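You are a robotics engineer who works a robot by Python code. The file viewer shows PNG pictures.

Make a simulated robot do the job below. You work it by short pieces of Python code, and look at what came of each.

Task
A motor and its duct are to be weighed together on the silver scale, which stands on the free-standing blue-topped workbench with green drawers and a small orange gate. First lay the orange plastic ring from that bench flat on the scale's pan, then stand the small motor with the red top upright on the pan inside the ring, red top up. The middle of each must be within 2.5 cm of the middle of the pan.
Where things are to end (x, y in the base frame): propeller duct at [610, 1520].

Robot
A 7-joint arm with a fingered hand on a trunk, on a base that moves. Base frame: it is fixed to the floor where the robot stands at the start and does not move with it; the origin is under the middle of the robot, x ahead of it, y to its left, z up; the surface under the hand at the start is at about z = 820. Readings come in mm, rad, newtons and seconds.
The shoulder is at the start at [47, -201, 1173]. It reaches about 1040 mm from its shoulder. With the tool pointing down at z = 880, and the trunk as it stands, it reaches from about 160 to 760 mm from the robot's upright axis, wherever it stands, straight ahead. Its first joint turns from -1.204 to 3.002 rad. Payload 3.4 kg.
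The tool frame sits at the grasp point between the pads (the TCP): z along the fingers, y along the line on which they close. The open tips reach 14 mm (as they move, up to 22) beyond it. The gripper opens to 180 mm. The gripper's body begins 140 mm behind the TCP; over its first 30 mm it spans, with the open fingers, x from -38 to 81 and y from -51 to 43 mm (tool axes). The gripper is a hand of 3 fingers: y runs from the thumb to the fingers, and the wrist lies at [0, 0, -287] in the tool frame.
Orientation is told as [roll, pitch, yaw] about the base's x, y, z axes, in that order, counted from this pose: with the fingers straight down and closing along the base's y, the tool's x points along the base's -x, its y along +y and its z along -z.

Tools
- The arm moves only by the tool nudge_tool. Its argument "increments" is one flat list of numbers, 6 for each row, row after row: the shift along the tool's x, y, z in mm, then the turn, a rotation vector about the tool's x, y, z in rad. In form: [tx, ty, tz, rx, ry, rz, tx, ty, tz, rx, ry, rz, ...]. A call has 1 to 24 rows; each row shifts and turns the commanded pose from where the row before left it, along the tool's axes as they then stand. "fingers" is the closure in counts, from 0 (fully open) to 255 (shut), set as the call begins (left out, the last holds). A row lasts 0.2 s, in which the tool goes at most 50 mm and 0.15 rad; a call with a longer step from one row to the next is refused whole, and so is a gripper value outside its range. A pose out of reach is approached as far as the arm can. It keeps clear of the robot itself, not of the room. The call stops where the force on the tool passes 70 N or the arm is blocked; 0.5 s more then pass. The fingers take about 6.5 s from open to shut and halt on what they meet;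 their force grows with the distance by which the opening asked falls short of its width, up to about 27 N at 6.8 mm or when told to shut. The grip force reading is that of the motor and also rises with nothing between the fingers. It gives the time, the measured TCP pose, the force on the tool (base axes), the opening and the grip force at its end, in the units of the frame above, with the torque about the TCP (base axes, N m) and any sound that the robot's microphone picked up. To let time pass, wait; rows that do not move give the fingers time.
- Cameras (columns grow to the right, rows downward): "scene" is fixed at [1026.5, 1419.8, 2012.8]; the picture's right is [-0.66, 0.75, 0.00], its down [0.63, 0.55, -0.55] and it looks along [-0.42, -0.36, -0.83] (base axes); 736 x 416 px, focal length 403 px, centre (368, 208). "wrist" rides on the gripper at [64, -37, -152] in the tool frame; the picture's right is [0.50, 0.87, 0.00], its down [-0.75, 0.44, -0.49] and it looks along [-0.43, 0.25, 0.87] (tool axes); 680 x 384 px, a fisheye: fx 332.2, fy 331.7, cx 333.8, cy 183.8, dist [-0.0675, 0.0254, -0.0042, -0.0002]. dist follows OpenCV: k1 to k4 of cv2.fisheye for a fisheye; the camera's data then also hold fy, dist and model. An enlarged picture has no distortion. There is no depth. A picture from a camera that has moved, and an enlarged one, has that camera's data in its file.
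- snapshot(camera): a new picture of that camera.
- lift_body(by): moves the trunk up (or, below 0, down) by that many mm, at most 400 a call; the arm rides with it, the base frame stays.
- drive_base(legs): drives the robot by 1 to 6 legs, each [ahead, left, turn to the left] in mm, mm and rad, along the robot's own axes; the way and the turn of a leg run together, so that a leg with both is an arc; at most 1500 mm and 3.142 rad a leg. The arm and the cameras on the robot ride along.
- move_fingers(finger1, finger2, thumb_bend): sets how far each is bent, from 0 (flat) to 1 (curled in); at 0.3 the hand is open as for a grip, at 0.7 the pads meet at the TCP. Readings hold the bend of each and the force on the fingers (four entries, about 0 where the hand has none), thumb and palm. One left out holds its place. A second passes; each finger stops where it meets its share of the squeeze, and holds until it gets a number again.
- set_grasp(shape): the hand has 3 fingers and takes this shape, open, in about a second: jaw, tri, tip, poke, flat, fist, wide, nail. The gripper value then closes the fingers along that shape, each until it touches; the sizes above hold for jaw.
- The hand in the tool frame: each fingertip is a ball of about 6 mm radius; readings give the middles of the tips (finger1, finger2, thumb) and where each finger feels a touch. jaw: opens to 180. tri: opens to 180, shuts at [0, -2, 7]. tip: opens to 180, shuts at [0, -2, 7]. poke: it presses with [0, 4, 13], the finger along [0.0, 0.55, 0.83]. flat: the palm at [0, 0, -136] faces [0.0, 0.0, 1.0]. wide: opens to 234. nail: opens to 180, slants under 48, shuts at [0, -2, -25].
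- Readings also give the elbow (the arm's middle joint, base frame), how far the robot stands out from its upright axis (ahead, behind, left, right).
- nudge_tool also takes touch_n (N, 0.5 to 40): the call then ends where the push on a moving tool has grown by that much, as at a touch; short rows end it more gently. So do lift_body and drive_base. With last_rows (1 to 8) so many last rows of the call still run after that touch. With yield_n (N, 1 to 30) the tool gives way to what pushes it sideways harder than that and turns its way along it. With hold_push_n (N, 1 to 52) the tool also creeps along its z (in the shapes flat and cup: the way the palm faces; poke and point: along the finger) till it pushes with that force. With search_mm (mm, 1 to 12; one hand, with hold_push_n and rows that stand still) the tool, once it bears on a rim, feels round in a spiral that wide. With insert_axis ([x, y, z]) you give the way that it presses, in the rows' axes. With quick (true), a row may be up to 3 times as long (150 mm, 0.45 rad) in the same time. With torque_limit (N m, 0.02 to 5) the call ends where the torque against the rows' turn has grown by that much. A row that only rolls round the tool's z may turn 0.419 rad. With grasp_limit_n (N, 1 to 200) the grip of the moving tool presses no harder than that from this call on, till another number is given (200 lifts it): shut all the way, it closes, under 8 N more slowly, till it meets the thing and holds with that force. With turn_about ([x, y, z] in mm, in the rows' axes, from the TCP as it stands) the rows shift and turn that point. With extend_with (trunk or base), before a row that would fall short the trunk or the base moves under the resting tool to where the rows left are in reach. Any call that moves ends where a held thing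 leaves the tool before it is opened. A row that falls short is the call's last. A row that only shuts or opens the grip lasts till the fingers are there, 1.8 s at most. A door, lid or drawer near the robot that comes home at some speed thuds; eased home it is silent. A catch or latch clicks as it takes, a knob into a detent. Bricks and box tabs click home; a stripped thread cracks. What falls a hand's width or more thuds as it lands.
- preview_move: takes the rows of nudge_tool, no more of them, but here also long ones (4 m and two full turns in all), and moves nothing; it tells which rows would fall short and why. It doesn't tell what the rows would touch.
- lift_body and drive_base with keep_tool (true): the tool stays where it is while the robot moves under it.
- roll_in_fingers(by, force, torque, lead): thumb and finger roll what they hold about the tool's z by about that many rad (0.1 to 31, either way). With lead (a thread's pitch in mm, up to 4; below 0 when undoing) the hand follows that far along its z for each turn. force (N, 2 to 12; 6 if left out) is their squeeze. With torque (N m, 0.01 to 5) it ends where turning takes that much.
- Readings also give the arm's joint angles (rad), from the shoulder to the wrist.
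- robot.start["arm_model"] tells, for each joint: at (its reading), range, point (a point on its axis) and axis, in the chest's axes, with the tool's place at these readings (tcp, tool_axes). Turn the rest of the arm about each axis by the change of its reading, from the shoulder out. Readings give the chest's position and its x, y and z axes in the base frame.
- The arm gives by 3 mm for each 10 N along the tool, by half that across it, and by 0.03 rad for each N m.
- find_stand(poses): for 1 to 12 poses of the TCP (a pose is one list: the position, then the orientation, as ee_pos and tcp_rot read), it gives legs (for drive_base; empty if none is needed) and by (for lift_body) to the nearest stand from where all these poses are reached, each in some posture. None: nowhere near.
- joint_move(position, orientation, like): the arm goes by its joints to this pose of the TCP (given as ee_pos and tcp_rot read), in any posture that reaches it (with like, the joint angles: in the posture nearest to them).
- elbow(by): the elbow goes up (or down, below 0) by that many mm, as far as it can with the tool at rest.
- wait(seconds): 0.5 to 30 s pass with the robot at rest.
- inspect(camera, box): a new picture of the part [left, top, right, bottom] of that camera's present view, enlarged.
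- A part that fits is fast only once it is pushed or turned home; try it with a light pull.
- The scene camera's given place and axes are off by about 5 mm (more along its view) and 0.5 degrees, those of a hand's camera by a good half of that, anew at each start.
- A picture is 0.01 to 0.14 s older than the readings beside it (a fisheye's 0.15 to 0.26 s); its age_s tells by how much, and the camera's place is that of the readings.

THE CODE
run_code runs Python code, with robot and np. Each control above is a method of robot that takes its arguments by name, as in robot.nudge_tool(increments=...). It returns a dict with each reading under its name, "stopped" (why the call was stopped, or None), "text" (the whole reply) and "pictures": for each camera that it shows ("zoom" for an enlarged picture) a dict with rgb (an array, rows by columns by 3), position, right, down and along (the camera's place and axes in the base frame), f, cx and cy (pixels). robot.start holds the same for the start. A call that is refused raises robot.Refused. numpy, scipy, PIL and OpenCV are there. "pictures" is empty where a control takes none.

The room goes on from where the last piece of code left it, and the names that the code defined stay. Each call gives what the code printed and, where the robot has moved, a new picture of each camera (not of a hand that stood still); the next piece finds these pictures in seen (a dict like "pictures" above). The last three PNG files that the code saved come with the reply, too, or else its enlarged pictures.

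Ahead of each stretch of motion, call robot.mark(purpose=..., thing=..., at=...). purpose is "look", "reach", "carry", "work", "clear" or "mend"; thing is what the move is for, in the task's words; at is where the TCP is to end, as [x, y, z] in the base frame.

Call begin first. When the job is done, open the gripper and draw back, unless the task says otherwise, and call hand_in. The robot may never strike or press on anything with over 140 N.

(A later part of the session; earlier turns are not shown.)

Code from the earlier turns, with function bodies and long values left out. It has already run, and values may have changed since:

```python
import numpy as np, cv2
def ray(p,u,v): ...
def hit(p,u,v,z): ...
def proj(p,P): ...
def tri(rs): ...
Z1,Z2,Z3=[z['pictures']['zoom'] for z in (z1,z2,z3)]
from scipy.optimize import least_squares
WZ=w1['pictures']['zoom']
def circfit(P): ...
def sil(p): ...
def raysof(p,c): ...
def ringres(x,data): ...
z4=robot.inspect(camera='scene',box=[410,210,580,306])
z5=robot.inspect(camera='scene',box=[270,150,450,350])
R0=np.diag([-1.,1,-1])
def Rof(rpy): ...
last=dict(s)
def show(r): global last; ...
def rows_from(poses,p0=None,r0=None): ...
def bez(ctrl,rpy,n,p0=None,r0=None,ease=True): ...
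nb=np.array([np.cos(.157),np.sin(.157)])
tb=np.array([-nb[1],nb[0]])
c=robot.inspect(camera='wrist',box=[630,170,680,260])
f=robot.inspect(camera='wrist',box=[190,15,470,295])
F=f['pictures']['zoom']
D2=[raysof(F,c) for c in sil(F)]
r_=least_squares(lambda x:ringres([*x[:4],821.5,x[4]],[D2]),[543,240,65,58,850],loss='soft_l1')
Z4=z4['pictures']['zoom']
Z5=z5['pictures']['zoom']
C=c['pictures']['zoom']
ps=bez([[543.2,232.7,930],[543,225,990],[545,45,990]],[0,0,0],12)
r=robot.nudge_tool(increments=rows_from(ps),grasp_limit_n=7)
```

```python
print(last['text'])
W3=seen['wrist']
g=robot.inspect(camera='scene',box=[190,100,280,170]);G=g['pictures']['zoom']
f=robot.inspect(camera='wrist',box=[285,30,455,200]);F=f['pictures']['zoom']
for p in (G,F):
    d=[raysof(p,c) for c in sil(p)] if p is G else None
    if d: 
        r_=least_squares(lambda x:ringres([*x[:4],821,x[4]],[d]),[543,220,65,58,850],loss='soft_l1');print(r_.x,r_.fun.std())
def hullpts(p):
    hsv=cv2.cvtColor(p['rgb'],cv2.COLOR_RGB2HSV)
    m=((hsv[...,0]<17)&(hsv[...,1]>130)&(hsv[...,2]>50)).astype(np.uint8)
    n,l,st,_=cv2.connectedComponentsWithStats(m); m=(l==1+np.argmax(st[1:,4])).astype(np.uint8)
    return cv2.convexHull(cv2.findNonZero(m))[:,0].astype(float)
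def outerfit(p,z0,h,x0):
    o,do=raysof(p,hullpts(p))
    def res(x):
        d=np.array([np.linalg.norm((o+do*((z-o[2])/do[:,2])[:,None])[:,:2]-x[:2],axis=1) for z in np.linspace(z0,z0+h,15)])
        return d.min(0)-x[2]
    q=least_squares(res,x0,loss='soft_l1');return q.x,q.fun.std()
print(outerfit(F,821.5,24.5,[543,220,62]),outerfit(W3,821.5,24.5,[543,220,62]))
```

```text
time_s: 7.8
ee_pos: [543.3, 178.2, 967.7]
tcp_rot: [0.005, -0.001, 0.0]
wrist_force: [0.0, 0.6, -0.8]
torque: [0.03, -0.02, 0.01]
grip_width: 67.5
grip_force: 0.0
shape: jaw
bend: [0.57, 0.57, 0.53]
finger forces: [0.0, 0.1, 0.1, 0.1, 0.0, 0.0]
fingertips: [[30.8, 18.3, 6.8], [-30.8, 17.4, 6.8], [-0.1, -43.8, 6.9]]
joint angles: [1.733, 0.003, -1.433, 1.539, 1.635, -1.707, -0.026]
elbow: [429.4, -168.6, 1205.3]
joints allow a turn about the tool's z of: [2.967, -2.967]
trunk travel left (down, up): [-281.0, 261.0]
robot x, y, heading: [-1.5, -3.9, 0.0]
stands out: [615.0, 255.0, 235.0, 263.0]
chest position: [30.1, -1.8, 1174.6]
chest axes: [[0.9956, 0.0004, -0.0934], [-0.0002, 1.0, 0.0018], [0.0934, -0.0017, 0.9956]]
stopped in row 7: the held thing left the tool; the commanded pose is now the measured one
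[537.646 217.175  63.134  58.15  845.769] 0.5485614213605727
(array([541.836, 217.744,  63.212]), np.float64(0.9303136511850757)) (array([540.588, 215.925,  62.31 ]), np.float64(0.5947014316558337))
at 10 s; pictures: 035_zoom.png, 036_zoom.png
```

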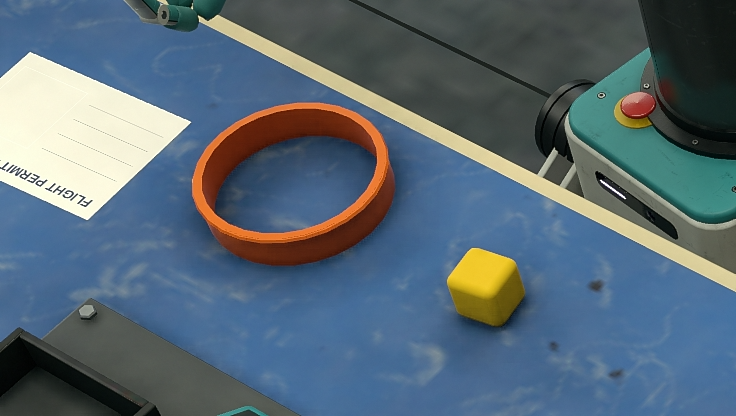

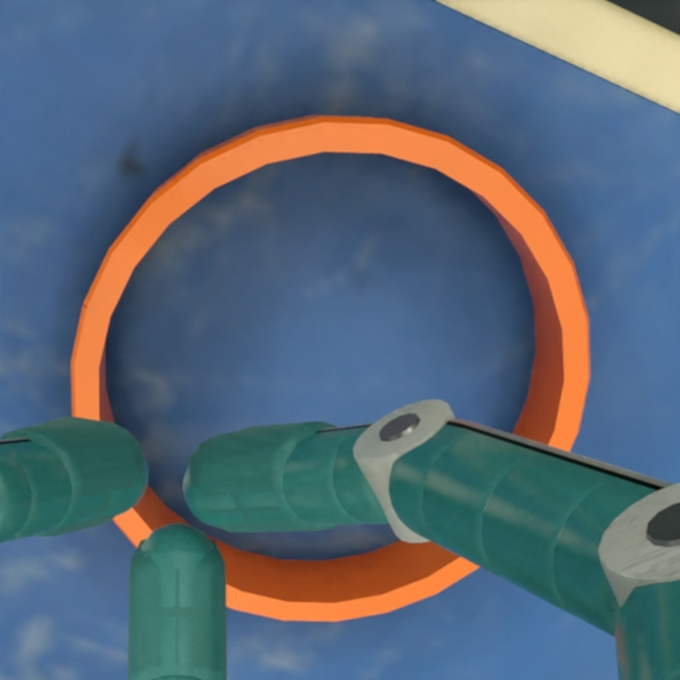

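```python
RING=np.array([540.4,217.0])
ps=bez([[541,210,955],[*RING,925],[*RING,870]],[0,0,0],22)
robot.mark(purpose='mend',thing='orange plastic ring',at=[540.4,217.0,839.0])
r=robot.nudge_tool(increments=rows_from(ps),fingers=42,grasp_limit_n=200);show(r)
```

```text
stopped None
time_s 14.8
ee_pos [541.1, 218.0, 870.2]
tcp_rot [0.002, 0.002, -0.001]
wrist_force [0.1, 0.3, 0.1]
torque [-0.02, 0.0, 0.01]
grip_width 152.0
grip_force 0.1
bend [0.37, 0.37, 0.36]
finger forces [0.0, 0.0, 0.1, 0.0, 0.1, 0.0]
fingertips [[71.0, 40.3, 7.9], [-71.0, 41.0, 7.4], [0.4, -81.5, 8.0]]
joint angles [1.613, -0.091, -1.553, 1.447, 1.518, -1.587, -0.033]
elbow [426.7, -132.0, 1156.3]
robot x, y, heading [-1.5, -3.8, 0.0]
stands out [627.0, 255.0, 272.0, 266.0]
trunk travel left (down, up) [-281.0, 261.0]
* joints allow a turn about the tool's z of [2.967, -2.967]
at 15 s; pictures: scene, wrist
```

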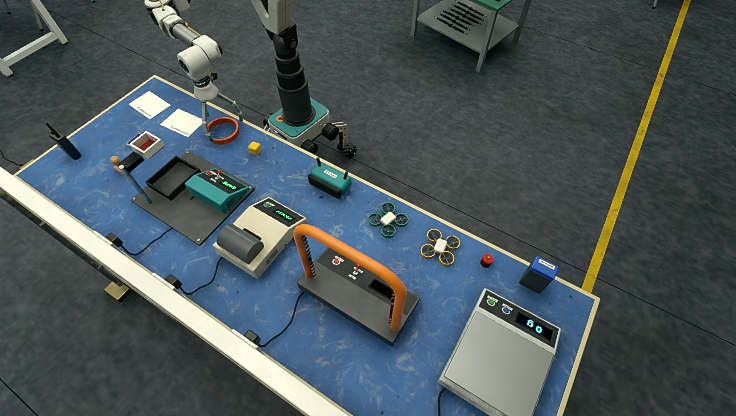

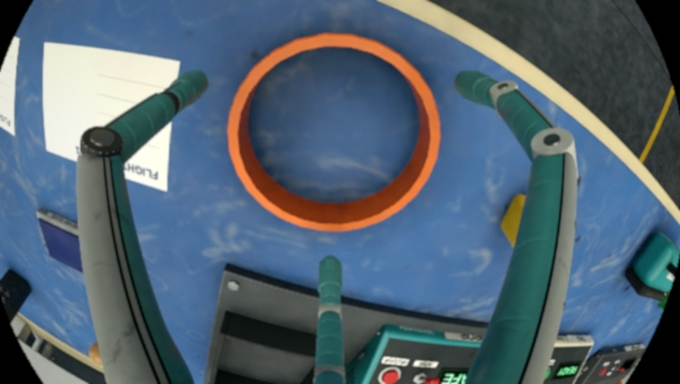

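```python
W4=seen['wrist']
d=[raysof(W4,c) for c in sil(W4)]
r_=least_squares(lambda x:ringres([*x[:4],821.5,x[4]],[d]),[543,220,65,58,850],loss='soft_l1');print(r_.x,r_.fun.std())
assert np.linalg.norm(r_.x[:2]-RING)<4
robot.mark(purpose='mend',thing='orange plastic ring',at=[540.4,217.0,839.0])
r=robot.nudge_tool(increments=rows_from(bez([[*RING,839]],[0,0,0],3)),fingers=55);show(r)
r=robot.nudge_tool(increments=[0]*6*3,fingers=86);show(r)
```

```text
[542.144 217.645  62.637  56.915 844.039] 0.40932401332174445
stopped None
time_s 15.9
ee_pos [539.9, 215.4, 838.3]
tcp_rot [-0.005, -0.005, 0.0]
wrist_force [-0.5, 0.0, -0.1]
torque [0.0, 0.0, -0.01]
grip_width 141.5
grip_force 0.1
bend [0.39, 0.39, 0.39]
finger forces [0.0, 0.1, 0.0, 0.0, 0.0, 0.0]
fingertips [[66.1, 38.6, 7.5], [-65.7, 38.3, 7.8], [-0.6, -75.6, 7.1]]
joint angles [1.569, -0.091, -1.588, 1.447, 1.473, -1.555, -0.03]
elbow [424.5, -134.1, 1137.5]
robot x, y, heading [-1.5, -3.8, 0.0]
stands out [624.0, 255.0, 269.0, 266.0]
trunk travel left (down, up) [-281.0, 261.0]
* joints allow a turn about the tool's z of [3.142, -2.967]
stopped stopped in row 3: the held thing left the tool; the commanded pose is now the measured one
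time_s 17.9
ee_pos [539.9, 215.4, 838.3]
tcp_rot [-0.005, -0.005, 0.0]
wrist_force [-0.8, 0.1, -1.0]
torque [0.03, -0.03, 0.02]
grip_width 119.4
grip_force 0.0
bend [0.43, 0.43, 0.44]
finger forces [0.1, 0.1, 0.0, 0.0, 0.0, 0.0]
fingertips [[57.3, 33.7, 6.7], [-56.4, 33.2, 9.0], [0.1, -66.4, 7.3]]
joint angles [1.569, -0.091, -1.588, 1.447, 1.473, -1.555, -0.03]
elbow [424.5, -134.1, 1137.5]
robot x, y, heading [-1.5, -3.8, 0.0]
stands out [619.0, 255.0, 267.0, 266.0]
trunk travel left (down, up) [-281.0, 262.0]
* mean force [0.16, 0.06, 0.07]
* joints allow a turn about the tool's z of [3.142, -2.967]
* stopped in row 3 the held thing left the tool; the commanded pose is now the measured one
at 18 s; pictures: scene, wrist
```

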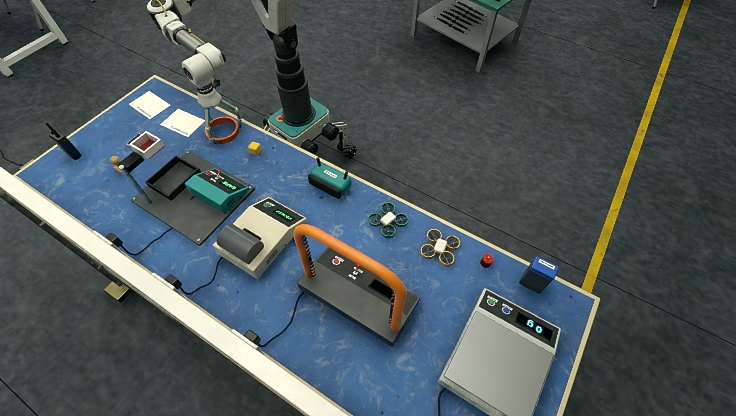

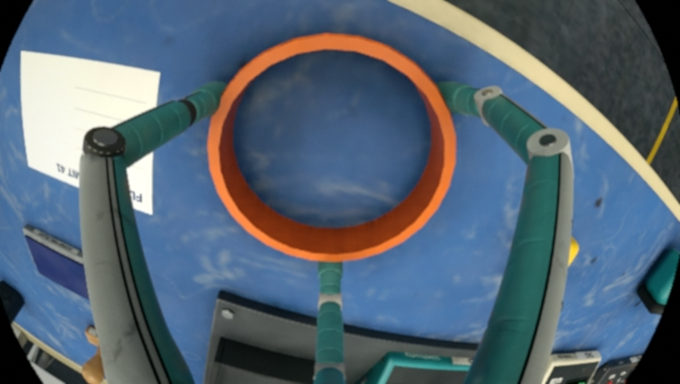

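```python
g=robot.inspect(camera='scene',box=[195,108,250,150]);G2=g['pictures']['zoom']
f=robot.inspect(camera='wrist',box=[170,50,280,160]);F2=f['pictures']['zoom']
f=robot.inspect(camera='wrist',box=[400,50,510,160]);F3=f['pictures']['zoom']
# bottom outer edge in the first wrist zoom
pts=[(69,358),(78,302),(104,246),(146,195),(198,157),(254,136),(310,131),(364,134)]
P=np.array([hit(WZ,*a,821.5) for a in pts]);print(np.linalg.norm(P[:,:2]-[544.2,233.0],axis=1))
pts=[(140,470),(200,494),(270,499),(340,486),(400,456),(450,410),(480,355),(491,290)]
P=np.array([hit(WZ,*a,821.5) for a in pts]);print(np.linalg.norm(P[:,:2]-[544.2,233.0],axis=1))
for p,c0 in ((WZ,[544.2,233]),(Z1,[540.9,233.1]),(G,[537.6,217.2])):
    (o,do),(_,di)=[raysof(p,c) for c in sil(p)]
    def rad(d,z,c): return np.linalg.norm((o+d*((z-o[2])/d[:,2])[:,None])[:,:2]-c,axis=1)
    def res(x):
        c=x[:2];rl,rw,ri,zt=x[2:]
        a=np.min([rad(do,z,c)-rw for z in np.linspace(821.5,zt,10)]+[rad(do,z,c)-rl for z in (zt-2.5,zt)],0)
        b=np.max([rad(di,z,c)-ri for z in (821.5,zt)],0)
        return np.r_[a,b]
    q=least_squares(res,[*c0,62,59,57,846]);print(q.x,q.fun.std())
```

```text
[62.179 62.177 62.793 63.814 64.542 64.116 62.649 62.319]
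[58.519 57.262 56.796 57.631 58.006 57.888 57.007 56.725]
[543.967 232.708  63.219  61.675  57.088 845.838] 0.47517114493020757
[541.191 233.972  63.87   62.466  58.034 845.939] 0.37212409183444206
[537.986 217.989  63.859  62.442  58.047 846.056] 0.3890020946650462
at 18 s; pictures: 042_zoom.png, 043_zoom.png, 044_zoom.png
```

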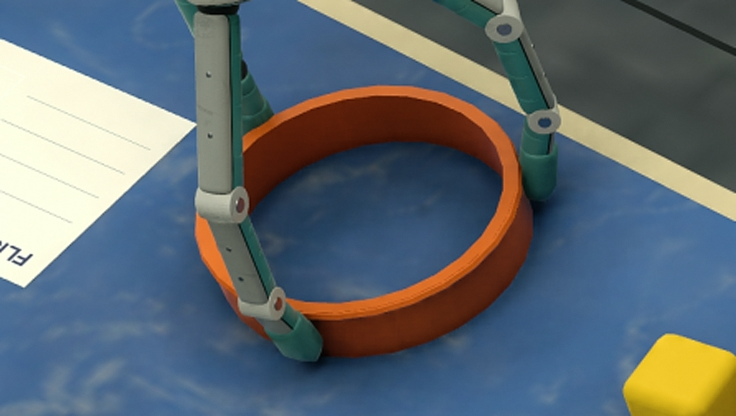

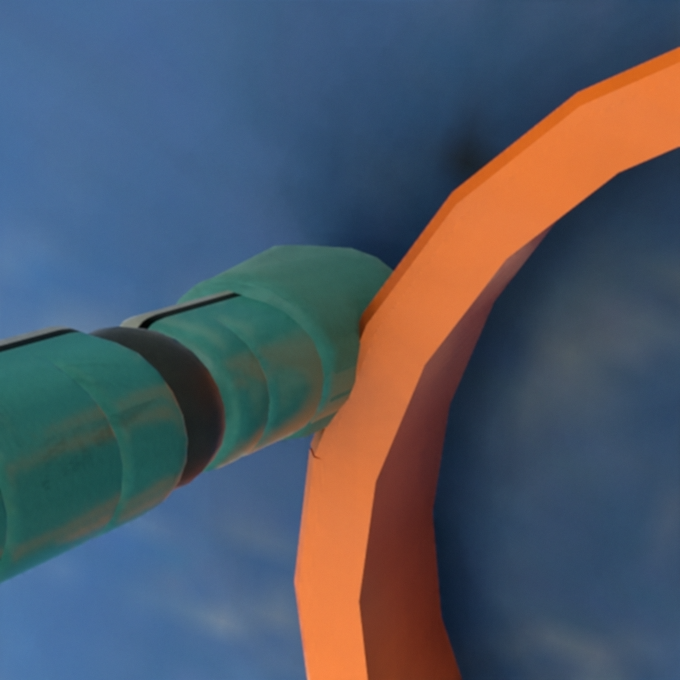

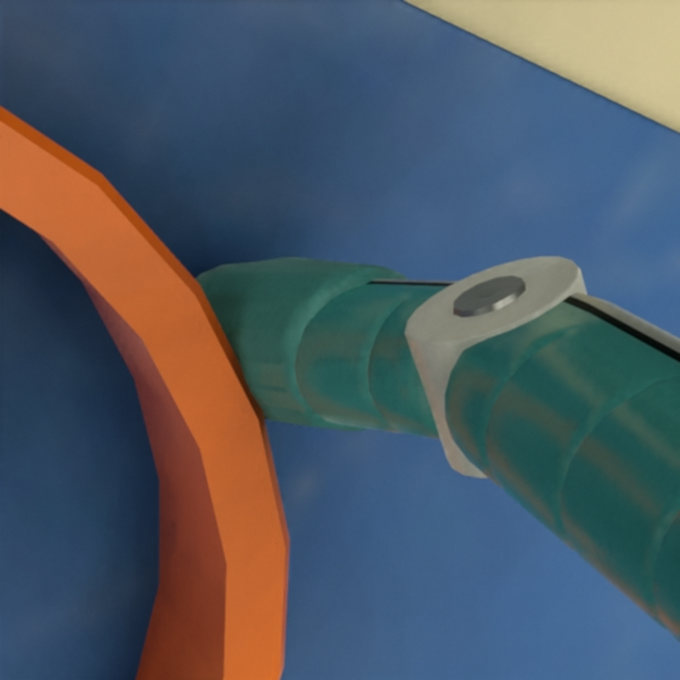

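```python
robot.mark(purpose='mend',thing='orange plastic ring',at=[539.9,215.4,838.3])
r=robot.nudge_tool(increments=[0]*6*2,fingers=93);show(r)
```

```text
stopped None
time_s 19.2
ee_pos [539.8, 215.5, 838.4]
tcp_rot [-0.003, -0.005, 0.0]
wrist_force [0.6, -0.1, -0.3]
torque [-0.03, 0.02, -0.02]
grip_width 115.4
grip_force 3.7
bend [0.45, 0.44, 0.45]
finger forces [2.7, 3.1, 0.0, 0.0, 2.6, 0.1]
fingertips [[55.0, 31.4, 8.0], [-55.9, 32.2, 7.3], [-0.5, -62.4, 6.9]]
joint angles [1.569, -0.091, -1.588, 1.447, 1.475, -1.555, -0.031]
elbow [424.5, -134.1, 1137.5]
robot x, y, heading [-1.5, -3.8, 0.0]
stands out [619.0, 255.0, 267.0, 266.0]
trunk travel left (down, up) [-281.0, 262.0]
* mean force [-0.07, -0.13, 0.38]
* touch [[49.3, 30.8, 8.6], [-52.6, 29.6, 6.6], [-1.0, -59.4, 7.4]]
* joints allow a turn about the tool's z of [3.142, -2.967]
at 19 s; pictures: scene, wrist
```

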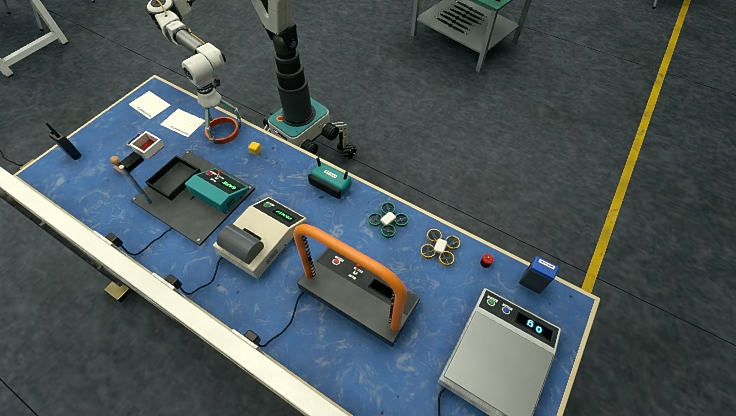

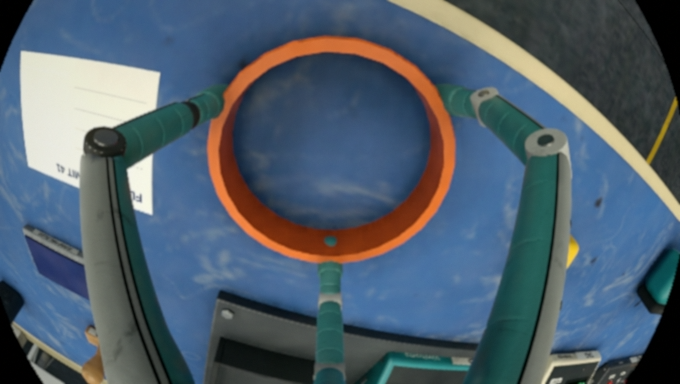

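```python
for i in range(2):
    r=robot.wait(seconds=0.5);print(r['grip_width'],r['grip_force'],r['finger forces'],r['fingertips'],r.get('touch'),r.get('mean force'))
last=r
f=robot.inspect(camera='wrist',box=[190,15,470,295]);F=f['pictures']['zoom']
D2=[raysof(F,c) for c in sil(F)]
r_=least_squares(lambda x:ringres([*x[:4],821.5,x[4]],[D2]),[543,220,65,58,850],loss='soft_l1');print(r_.x,r_.fun.std(),r['ee_pos'])
```

```text
113.6 1.8 [2.5, 2.9, 0.0, 0.0, 2.2, 0.0] [[54.7, 31.9, 6.1], [-55.9, 32.5, 7.5], [-0.5, -62.4, 6.9]] [[50.3, 30.9, 7.6], [-51.8, 29.5, 7.4], [-0.1, -59.1, 6.5]] [0.28, 0.01, -0.12]
114.9 1.2 [0.9, 1.0, 0.0, 0.0, 0.8, 0.1] [[56.0, 31.4, 6.6], [-57.3, 32.9, 6.5], [-0.2, -64.3, 6.9]] [[49.8, 30.7, 6.3], [-52.0, 29.6, 7.0], [-2.1, -59.1, 6.3]] [-0.16, -0.01, -0.12]
[540.532 214.69   62.371  56.532 845.665] 0.5512395919207265 [539.9, 215.4, 838.2]
at 20 s; pictures: scene, wrist, 049_zoom.png
```

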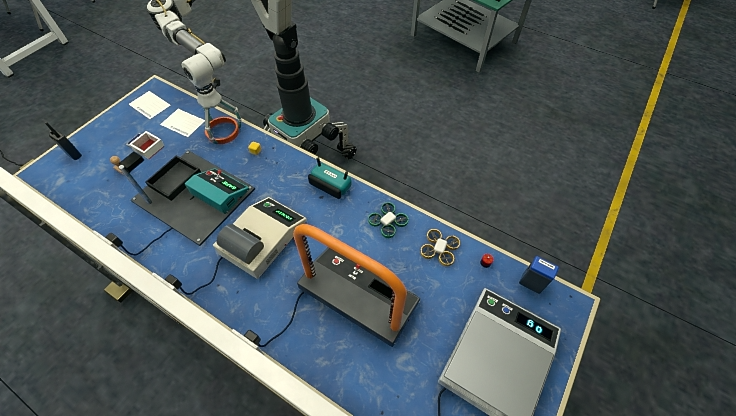

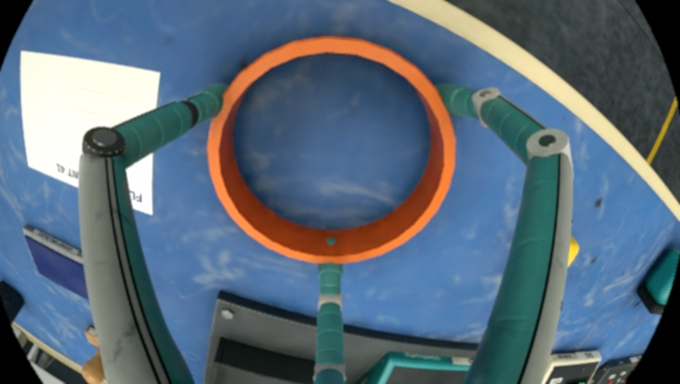

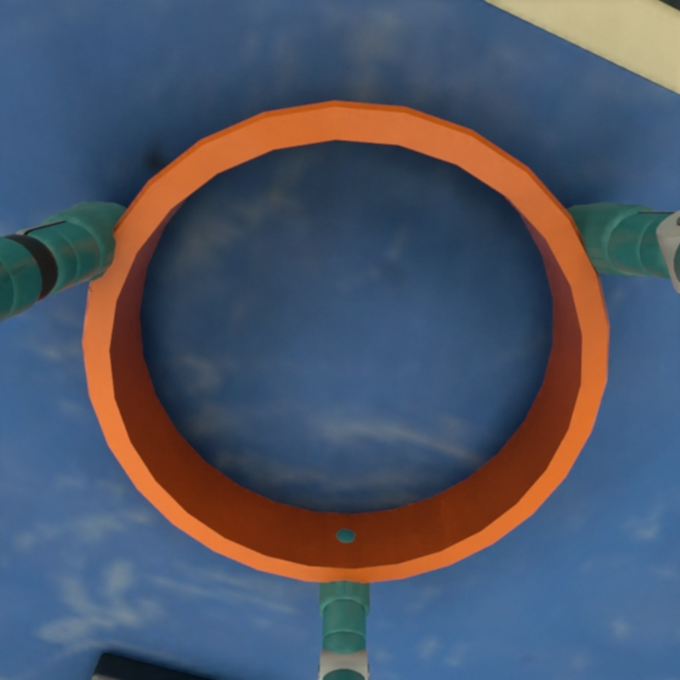

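```python
def brief(r):
    T=np.array(r['fingertips']);print(r['time_s'],r['stopped'],r['grip_width'],r['grip_force'],r['finger forces'],np.hypot(T[:,0],T[:,1]),r.get('touch'),r.get('mean force'))
for i in range(4):
    r=robot.wait(seconds=0.5);brief(r)
last=r
```

```text
20.7 None 113.7 7.2 [6.6, 7.8, 0.1, 0.0, 7.4, 0.0] [62.891 65.071 62.2  ] [[51.2, 31.8, 7.5], [-52.1, 31.4, 7.3], [-1.0, -58.2, 7.4]] [0.15, 0.2, 0.15]
21.2 None 113.8 1.5 [2.7, 3.1, 0.0, 0.0, 2.5, 0.1] [63.805 65.987 62.901] [[50.6, 31.3, 7.0], [-53.1, 30.0, 6.5], [-1.0, -59.3, 6.9]] [-0.11, -0.04, 0.02]
21.7 None 114.0 7.2 [4.3, 5.5, 0.1, 0.1, 4.3, 0.1] [62.653 64.288 62.901] [[50.1, 31.2, 7.0], [-53.2, 30.7, 7.9], [-1.1, -59.5, 6.9]] [0.14, -0.15, 0.09]
22.2 None 113.5 1.2 [3.0, 3.6, 0.0, 0.0, 2.9, 0.1] [62.653 65.69  62.901] [[50.1, 31.4, 7.1], [-52.6, 31.2, 7.1], [-1.4, -58.1, 7.7]] [-0.1, 0.1, 0.02]
at 22 s; pictures: scene, wrist
```

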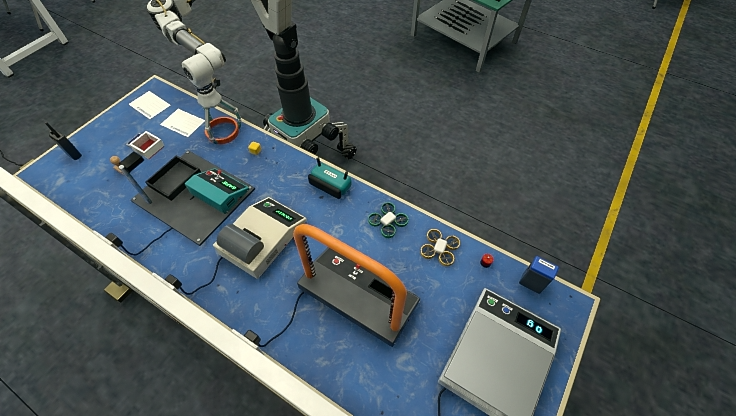

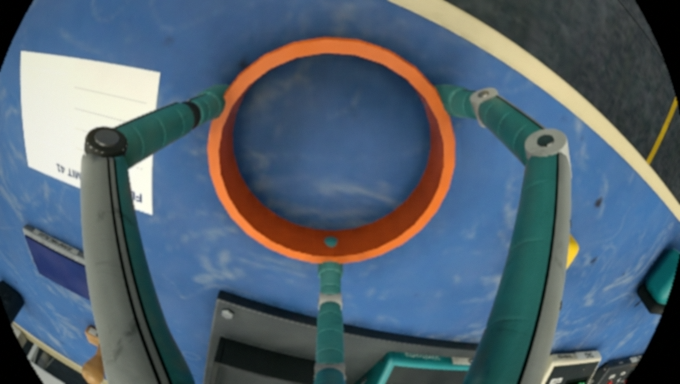

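```python
robot.mark(purpose='mend',thing='orange plastic ring',at=[539.9,215.4,838.3])
r=robot.nudge_tool(increments=[0]*6*2,fingers=99,grasp_limit_n=10);brief(r)
for i in range(3):
    r=robot.wait(seconds=0.5);brief(r)
last=r;print(r['ee_pos'],r['fingertips'])
```

```text
23.1 None 112.1 9.3 [8.4, 9.8, 0.0, 0.1, 8.4, 0.0] [62.653 65.495 62.205] [[50.3, 30.6, 6.9], [-53.1, 31.2, 6.1], [-1.2, -57.9, 7.2]] [-0.27, 0.11, 0.0]
23.6 None 112.1 8.6 [8.0, 9.2, 0.1, 0.0, 7.4, 0.1] [62.653 65.495 62.205] [[50.6, 30.6, 7.3], [-53.3, 31.4, 6.2], [-0.6, -57.8, 6.8]] [0.24, 0.25, 0.04]
24.1 None 112.1 8.1 [8.0, 9.2, 0.0, 0.0, 7.3, 0.0] [62.653 65.495 62.205] [[49.6, 30.3, 6.7], [-52.8, 30.5, 6.9], [-1.2, -58.1, 6.4]] [0.24, -0.26, 0.05]
24.6 None 112.1 8.9 [8.0, 9.2, 0.0, 0.0, 7.3, 0.0] [62.653 65.495 62.205] [[49.9, 31.3, 7.0], [-53.2, 30.5, 7.2], [-1.2, -58.4, 6.8]] [-0.34, 0.16, 0.09]
[539.9, 215.4, 838.2] [[54.1, 31.6, 6.9], [-56.1, 33.8, 7.6], [0.8, -62.2, 6.5]]
at 25 s; pictures: scene, wrist
```

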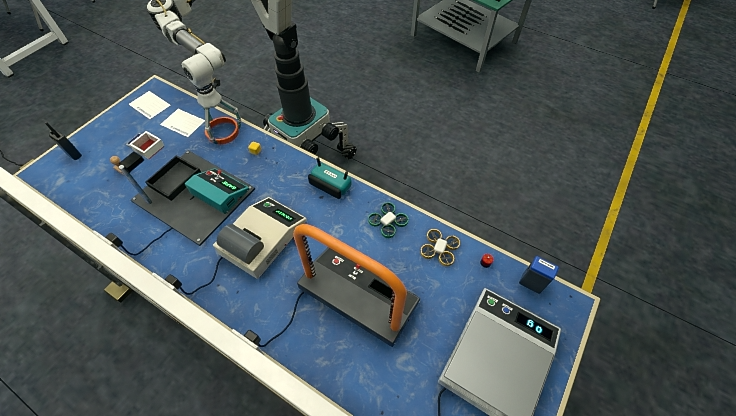

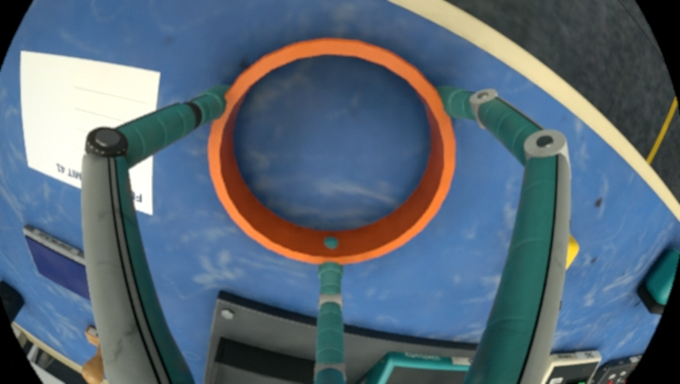

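```python
WG=seen['wrist']
robot.mark(purpose='carry',thing='orange plastic ring',at=[540.0,215.4,873.0])
r=robot.nudge_tool(increments=rows_from(bez([[540,215.4,873]],[0,0,0],5)));show(r)
```

```text
stopped None
time_s 25.9
ee_pos [540.8, 215.9, 872.7]
tcp_rot [0.004, 0.004, 0.0]
wrist_force [0.9, 0.6, -0.6]
torque [-0.01, -0.01, 0.01]
grip_width 111.9
grip_force 7.0
bend [0.45, 0.44, 0.46]
finger forces [6.2, 7.7, 0.0, 0.0, 5.1, 0.0]
fingertips [[53.1, 33.1, 6.8], [-56.1, 33.8, 7.6], [0.8, -62.2, 6.5]]
joint angles [1.607, -0.086, -1.539, 1.456, 1.513, -1.599, -0.031]
elbow [429.6, -136.5, 1157.4]
robot x, y, heading [-1.5, -3.8, 0.0]
stands out [620.0, 255.0, 266.0, 266.0]
trunk travel left (down, up) [-281.0, 262.0]
* touch [[49.7, 30.5, 7.1], [-53.2, 30.6, 6.9], [-1.0, -58.3, 7.4]]
* joints allow a turn about the tool's z of [2.967, -2.967]
at 26 s; pictures: scene, wrist
```

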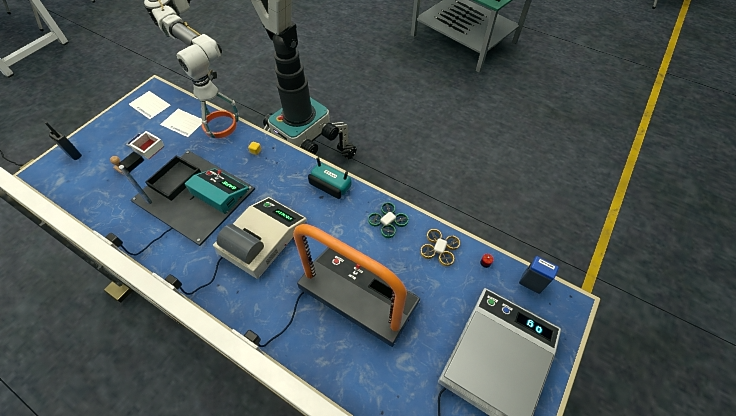

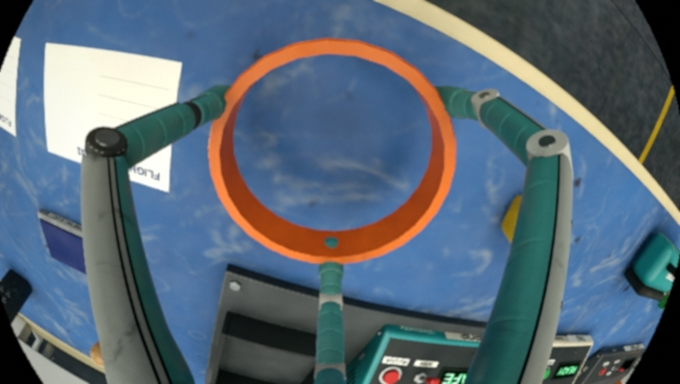

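```python
ps=bez([[540.8,215.9,935],[543,200,985],[545,50,985]],[0,0,0],14)
robot.mark(purpose='carry',thing='orange plastic ring',at=[545.0,50.0,985.0])
r=robot.nudge_tool(increments=rows_from(ps));show(r)
```

```text
stopped None
time_s 29.2
ee_pos [542.4, 49.0, 987.4]
tcp_rot [-0.003, 0.002, 0.0]
wrist_force [0.2, -0.4, 0.2]
torque [0.0, 0.02, 0.03]
grip_width 111.7
grip_force 6.6
bend [0.45, 0.44, 0.46]
finger forces [5.9, 6.8, 0.0, 0.0, 4.4, 0.0]
fingertips [[53.1, 33.1, 6.8], [-56.1, 33.8, 7.6], [0.8, -62.2, 6.5]]
joint angles [1.731, 0.311, -1.379, 1.808, 1.684, -1.766, -0.056]
elbow [424.5, -289.4, 1208.9]
robot x, y, heading [-1.5, -3.8, 0.0]
stands out [623.0, 255.0, 235.0, 356.0]
trunk travel left (down, up) [-281.0, 262.0]
* touch [[50.4, 31.9, 6.7], [-53.1, 30.6, 6.1], [-1.0, -57.7, 6.8]]
* joints allow a turn about the tool's z of [3.142, -2.793]
at 29 s; pictures: scene, wrist
```

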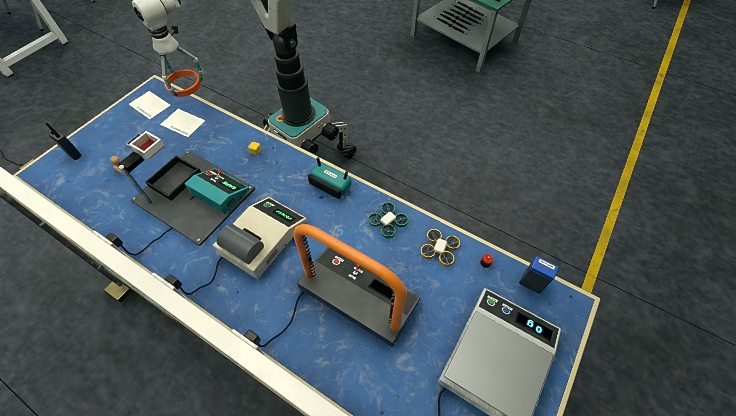

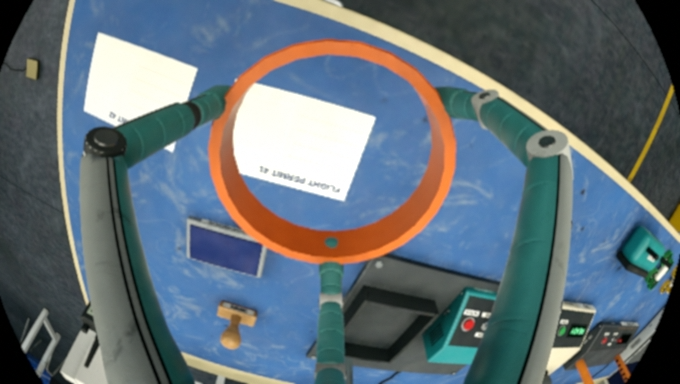

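```python
x,y,h=last['robot x, y, heading']
th=0.157;V=np.array([[np.sin(th),-(1-np.cos(th))],[1-np.cos(th),np.sin(th)]])/th
goal=118*nb+1365*tb
dv=goal-[x,y]
l1=np.linalg.solve(V,dv*0.22)
rem=dv*0.78
legs=[[float(l1[0]),float(l1[1]),th],[float(rem@nb),float(rem@tb),0.0]];print(goal,legs)
tc=goal+544*nb+53*tb
robot.mark(purpose='carry',thing='orange plastic ring',at=[float(tc[0]),float(tc[1]),987.0])
r=robot.drive_base(legs=legs);show(r)
B=np.array(r['robot x, y, heading'][:2]);print(B@nb,B@tb)
```

```text
[ -96.877 1366.662] [[2.7280519512784083, 302.52914229799075, 0.157], [93.65904855745194, 1067.4446088553038, 0.0]]
stopped None
time_s 36.6
ee_pos [438.1, 1504.1, 987.6]
tcp_rot [-0.003, -0.002, 0.154]
wrist_force [0.7, 0.0, -1.3]
torque [0.05, 0.02, 0.01]
grip_width 111.6
grip_force 6.1
bend [0.45, 0.44, 0.46]
finger forces [5.9, 6.9, 0.1, 0.0, 4.3, 0.1]
fingertips [[53.1, 33.1, 6.8], [-56.1, 33.8, 7.6], [0.8, -62.2, 6.5]]
joint angles [1.731, 0.312, -1.379, 1.812, 1.682, -1.765, -0.056]
elbow [367.5, 1149.1, 1207.2]
robot x, y, heading [-93.8, 1368.1, 0.154]
stands out [624.0, 271.0, 266.0, 357.0]
trunk travel left (down, up) [-281.0, 262.0]
* touch [[49.9, 32.2, 6.6], [-52.7, 31.4, 7.6], [-1.7, -57.1, 7.2]]
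121.26405222536341 1365.9396325013356
at 37 s; pictures: scene, wrist
```

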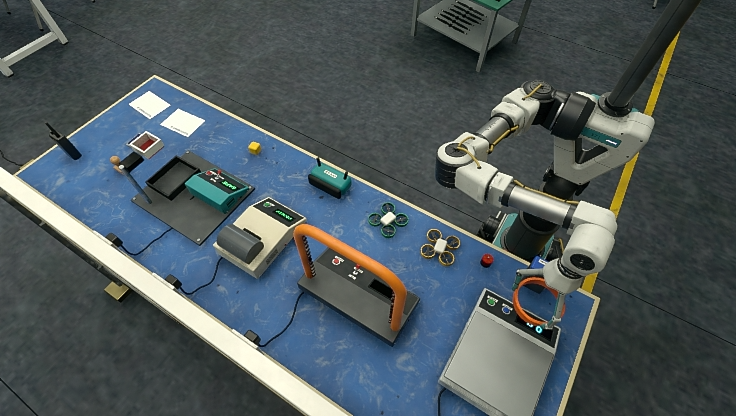

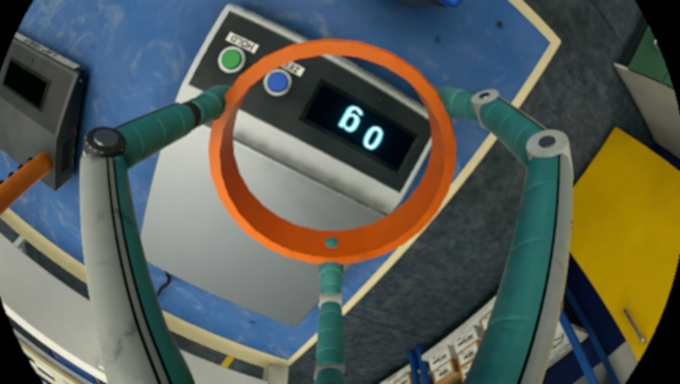

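```python
W5=seen['wrist'];S5=seen['scene']
print('hold',tri([ray(Z3,314,89),ray(W5,232,59)]))
print('zero',tri([ray(Z3,357,113),ray(W5,278,81)]))
print('bench corner',tri([ray(Z3,625,81),ray(W5,561,41)]))
print('c2',tri([ray(Z3,494,240),ray(W5,388,215)]))
print('c3',tri([ray(Z3,181,302),ray(W5,141,256)]))
for z in (870,875,880):
    print(z,[hit(W5,*a,z) for a in [(388,215),(141,256),(296,325)]],[hit(Z3,*a,z) for a in [(494,240),(181,302),(272,117)]])
f=robot.inspect(camera='wrist',box=[130,90,410,340]);F5=f['pictures']['zoom']
g=robot.inspect(camera='scene',box=[420,270,600,416]);G5=g['pictures']['zoom']
```

```text
hold (array([ 461.467, 1412.085,  864.745]), [np.float64(0.4998412648331394), np.float64(0.49984126483324665)])
zero (array([ 454.317, 1457.763,  864.452]), [np.float64(0.7970726111844623), np.float64(0.7970726111841573)])
bench corner (array([ 209.229, 1660.953,  813.479]), [np.float64(3.5670877724986356), np.float64(3.56708777249899)])
c2 (array([ 488.356, 1616.527,  880.164]), [np.float64(4.560612013454616), np.float64(4.5606120134549695)])
c3 (array([ 727.629, 1427.945,  878.849]), [np.float64(0.37621364784416506), np.float64(0.37621364784436795)])
870 [array([ 493.782, 1617.738,  870.   ]), array([ 739.515, 1427.256,  870.   ]), array([ 704.374, 1652.171,  870.   ])] [array([ 480.965, 1622.498,  870.   ]), array([ 725.266, 1427.631,  870.   ]), array([ 517.889, 1395.042,  870.   ])]
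875 [array([ 491.678, 1614.775,  875.   ]), array([ 732.812, 1427.858,  875.   ]), array([ 698.329, 1648.563,  875.   ])] [array([ 483.352, 1621.611,  875.   ]), array([ 726.584, 1427.596,  875.   ]), array([ 520.114, 1395.15 ,  875.   ])]
880 [array([ 489.573, 1611.812,  880.   ]), array([ 726.109, 1428.459,  880.   ]), array([ 692.283, 1644.956,  880.   ])] [array([ 485.739, 1620.724,  880.   ]), array([ 727.902, 1427.562,  880.   ]), array([ 522.34 , 1395.258,  880.   ])]
at 37 s; pictures: 067_zoom.png, 068_zoom.png
```

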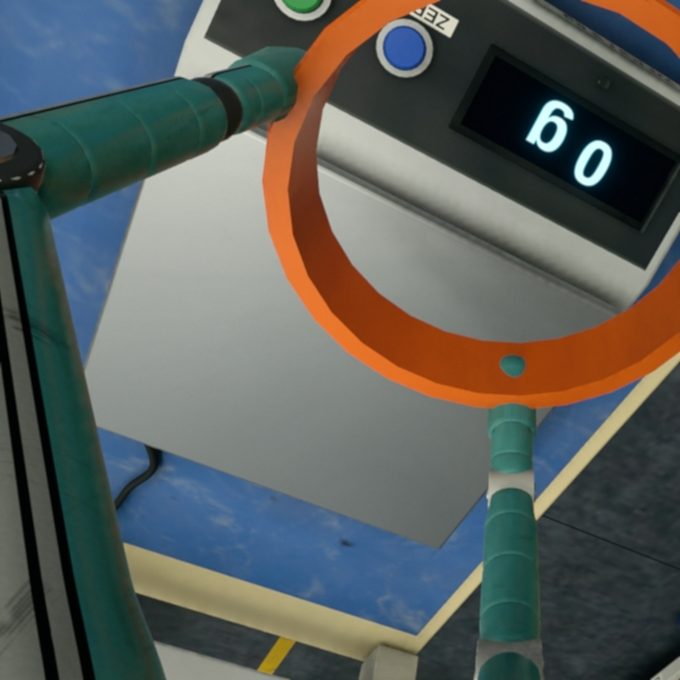

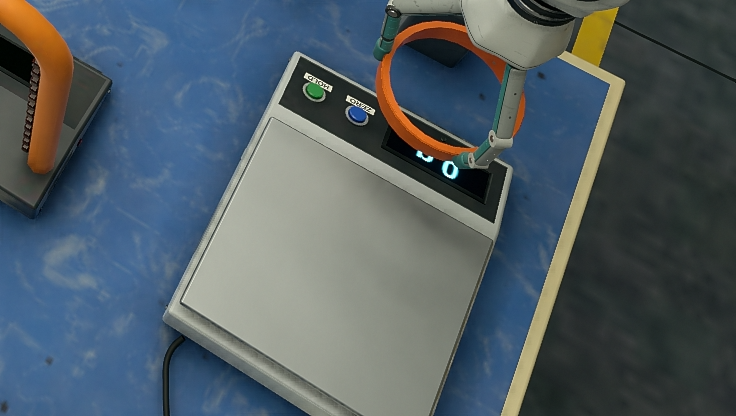

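```python
PAN=np.array([609.,1522.]);YAW=0.154
ps=bez([[560,1517,990],[*PAN,985],[*PAN,907]],[0,0,YAW],12)
print(robot.preview_move(increments=rows_from(ps+[(np.array([*PAN,888]),Rof([0,0,YAW]))]))['text'])
robot.mark(purpose='carry',thing='orange plastic ring',at=[609.0,1522.0,895.0])
r=robot.nudge_tool(increments=rows_from(ps));show(r)
if r['stopped'] is None and np.linalg.norm(np.array(r['ee_pos'][:2])-PAN)<6:
    r=robot.nudge_tool(increments=rows_from(bez([[*PAN,890]],[0,0,YAW],7,ease=False)),touch_n=2.5);show(r)
```

```text
every row is in reach
fingertips at the last pose, as now bent (base frame): [[550.0, 1547.0, 880.0], [659.0, 1564.0, 880.0], [618.0, 1462.0, 881.0]]
stopped None
time_s 39.6
ee_pos [609.4, 1521.8, 907.5]
tcp_rot [-0.004, -0.002, 0.154]
wrist_force [-0.4, 0.0, -0.2]
torque [0.0, -0.04, 0.0]
grip_width 111.6
grip_force 6.4
bend [0.45, 0.44, 0.46]
finger forces [5.9, 6.8, 0.1, 0.0, 4.2, 0.0]
fingertips [[53.1, 33.1, 6.8], [-56.1, 33.8, 7.6], [0.8, -62.2, 6.5]]
joint angles [1.642, 0.073, -1.464, 1.065, 1.496, -1.655, -0.583]
elbow [365.5, 1242.1, 1170.4]
robot x, y, heading [-93.8, 1368.3, 0.154]
stands out [795.0, 271.0, 266.0, 275.0]
trunk travel left (down, up) [-281.0, 262.0]
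* touch [[49.5, 31.4, 7.3], [-52.8, 31.7, 6.8], [-1.2, -57.6, 7.0]]
* joints allow a turn about the tool's z of [3.665, -2.269]
stopped stopped in row 5: the force on the tool changed by as much as was asked; the commanded pose now lies on the row's line, as far along as the tool got
time_s 41.0
ee_pos [608.2, 1521.9, 901.2]
tcp_rot [-0.001, -0.007, 0.152]
wrist_force [-0.6, -0.2, 1.5]
torque [0.01, -0.06, -0.01]
grip_width 112.4
grip_force 9.5
bend [0.45, 0.44, 0.46]
finger forces [8.5, 10.4, 0.0, 0.0, 7.5, 0.0]
fingertips [[53.1, 33.1, 6.8], [-56.3, 34.9, 7.9], [0.0, -60.7, 7.5]]
joint angles [1.632, 0.077, -1.464, 1.072, 1.485, -1.648, -0.581]
elbow [366.9, 1244.2, 1164.6]
robot x, y, heading [-93.9, 1368.3, 0.154]
stands out [795.0, 271.0, 266.0, 277.0]
trunk travel left (down, up) [-281.0, 261.0]
* touch [[49.5, 32.1, 7.3], [-52.8, 31.8, 7.8], [-0.9, -57.1, 7.1]]
* joints allow a turn about the tool's z of [3.665, -2.269]
* stopped in row 5 the force on the tool changed by as much as was asked; the commanded pose now lies on the row's line, as far along as the tool got
at 41 s; pictures: scene, wrist
```

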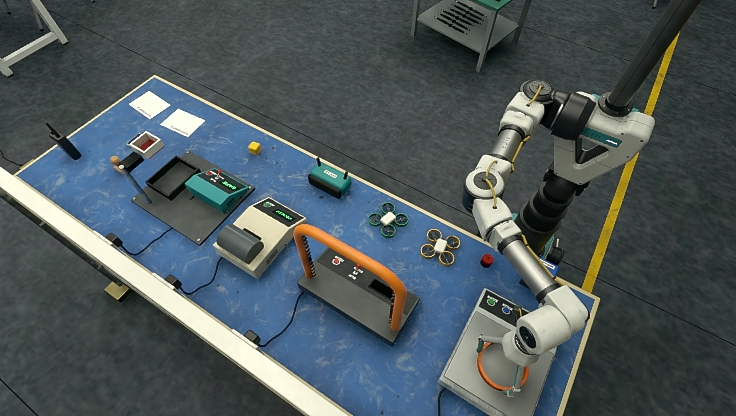

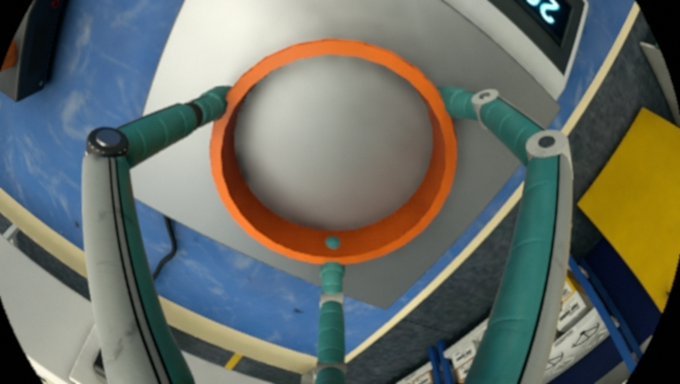

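```python
W6=seen['wrist']
c2,c4=hit(W6,559,103,884),hit(W6,387,309,884)
print(c2,c4,'mid n',(c2+c4)[:2]@nb/2,'edge t',c2[:2]@tb,c4[:2]@tb,'other edge t',hit(W6,160,55,884)[:2]@tb,'tcp',np.array(last['ee_pos'][:2])@nb,np.array(last['ee_pos'][:2])@tb)
robot.mark(purpose='clear',thing='orange plastic ring',at=[608.0,1522.0,945.0])
r=robot.nudge_tool(increments=[0]*6,fingers=55);brief(r);last=r
assert r['grip_width']>132
r=robot.nudge_tool(increments=rows_from(bez([[608,1522,945]],[0,0,YAW],3)));show(r)
```

```text
[ 491.277 1610.161  884.   ] [ 691.544 1644.273  884.   ] mid n 838.5615096384668 edge t 1513.5432790262605 1515.9226713846126 other edge t 1293.078514393124 tcp 838.6775340741812 1408.0862345180608
42.6 None 140.8 0.1 [0.0, 0.0, 0.0, 0.0, 0.0, 0.1] [76.248 76.92  76.502] None [-0.15, 0.13, 0.64]
stopped None
time_s 43.8
ee_pos [608.0, 1523.1, 944.9]
tcp_rot [0.003, 0.003, 0.153]
wrist_force [0.6, -0.4, 0.3]
torque [0.02, 0.0, 0.0]
grip_width 140.8
grip_force 0.1
bend [0.39, 0.38, 0.39]
finger forces [0.0, 0.0, 0.1, 0.0, 0.0, 0.1]
fingertips [[65.4, 39.2, 7.6], [-66.3, 39.0, 6.6], [0.5, -76.5, 7.5]]
joint angles [1.682, 0.066, -1.422, 1.051, 1.513, -1.712, -0.588]
elbow [365.5, 1244.5, 1185.2]
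robot x, y, heading [-93.8, 1368.3, 0.154]
stands out [799.0, 271.0, 266.0, 275.0]
trunk travel left (down, up) [-281.0, 261.0]
* joints allow a turn about the tool's z of [3.665, -2.269]
at 44 s; pictures: scene, wrist
```

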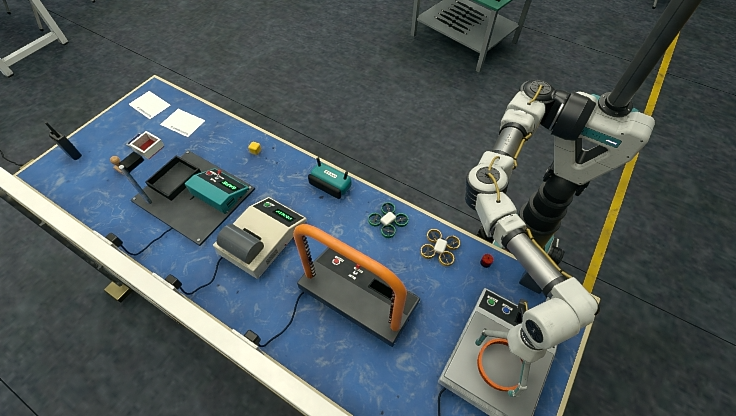

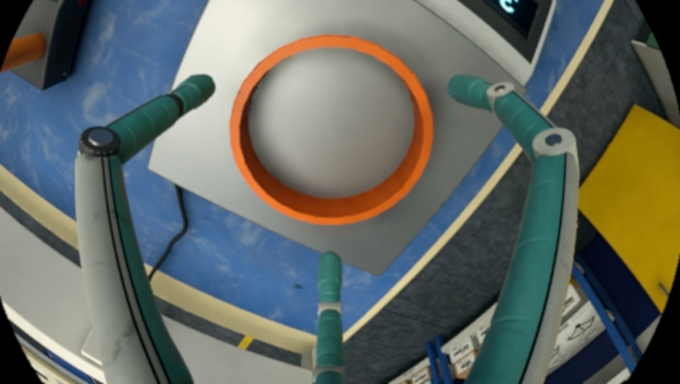

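```python
W7=seen['wrist']
MOT=np.array([341.,1329.])
ps=bez([[570,1470,975],[400,1335,985],[*MOT,965],[*MOT,890]],[0,0,YAW],15)
print(np.array([p for p,_ in ps]))
pv=robot.preview_move(increments=rows_from(ps+[(np.array([*MOT,843]),Rof([0,0,YAW]))]))['text'];print(pv)
assert 'every row' in pv
robot.mark(purpose='reach',thing='small motor with the red top',at=[341.0,1329.0,846.0])
r=robot.nudge_tool(increments=rows_from(ps),fingers=165);show(r)
```

```text
[[ 600.5   1513.62   949.632]
 [ 588.683 1500.689  954.697]
 [ 572.908 1485.12   959.498]
 [ 553.719 1467.615  963.723]
 [ 531.715 1448.818  967.155]
 [ 507.512 1429.341  969.586]
 [ 481.741 1409.785  970.775]
 [ 455.06  1390.753  970.4  ]
 [ 428.183 1372.878  967.997]
 [ 401.971 1356.869  962.834]
 [ 377.711 1343.637  953.731]
 [ 357.899 1334.468  939.275]
 [ 346.067 1330.201  920.595]
 [ 341.75  1329.119  902.96 ]
 [ 341.    1329.     890.   ]]
every row is in reach
fingertips at the last pose, as now bent (base frame): [[270.0, 1356.0, 835.0], [402.0, 1377.0, 836.0], [353.0, 1253.0, 836.0]]
stopped None
time_s 47.3
ee_pos [341.2, 1327.0, 889.6]
tcp_rot [-0.001, 0.0, 0.154]
wrist_force [0.6, 0.2, -0.6]
torque [0.0, 0.01, 0.0]
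grip_width 63.5
grip_force 0.1
bend [0.56, 0.56, 0.56]
finger forces [0.0, 0.0, 0.0, 0.0, 0.1, 0.0]
fingertips [[32.8, 18.6, 6.6], [-32.8, 19.6, 7.0], [-0.3, -38.2, 6.6]]
joint angles [1.595, 0.827, -1.484, 2.429, 1.571, -1.635, 0.03]
elbow [309.1, 968.0, 1158.0]
robot x, y, heading [-93.9, 1368.3, 0.154]
stands out [494.0, 271.0, 266.0, 538.0]
trunk travel left (down, up) [-281.0, 261.0]
* joints allow a turn about the tool's z of [2.967, -2.967]
at 47 s; pictures: scene, wrist
```

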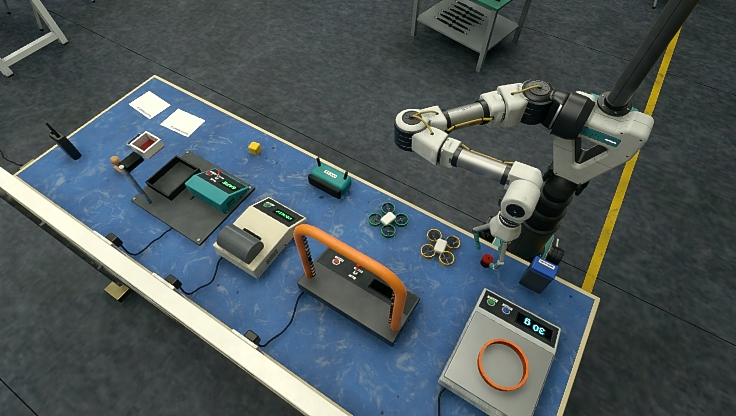

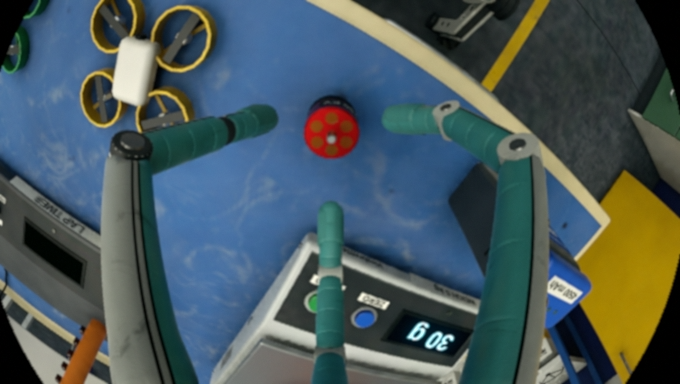

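```python
W8=seen['wrist']
print('top',tri([ray(Z2,352,196),ray(W8,331.5,132)]),'shaft',tri([ray(Z2,357,186),ray(W8,331.5,140)]))
print([hit(W8,*a,854) for a in [(304,132),(359,132),(331.5,106),(331.5,158)]])
f=robot.inspect(camera='wrist',box=[271,70,391,190]);F8=f['pictures']['zoom']
g=robot.inspect(camera='scene',box=[420,270,600,416]);G8=g['pictures']['zoom']
G8m=dict(G8);im=G8['rgb'].copy();im[:,:150]=0;G8m['rgb']=im
d=[raysof(G8m,c) for c in sil(G8m)]
r_=least_squares(lambda x:ringres([*x[:4],882,x[4]],[d]),[608,1522,62,57,906],loss='soft_l1');print(r_.x,r_.fun.std())
print('pan mid',(hit(Z3,494,240,882)+hit(Z3,181,302,882))/2)
```

```text
top (array([ 339.923, 1327.073,  852.841]), [np.float64(2.346127627378441), np.float64(2.3461276273782583)]) shaft (array([ 340.907, 1327.457,  863.001]), [np.float64(1.9207865183816466), np.float64(1.9207865183817305)])
[array([ 350.546, 1311.606,  854.   ]), array([ 329.838, 1337.348,  854.   ]), array([ 327.483, 1314.311,  854.   ]), array([ 353.739, 1335.339,  854.   ])]
[ 606.877 1526.935   63.728   58.196  905.815] 0.6028242465529966
pan mid [ 607.561 1523.959  882.   ]
at 47 s; pictures: 079_zoom.png, 080_zoom.png
```

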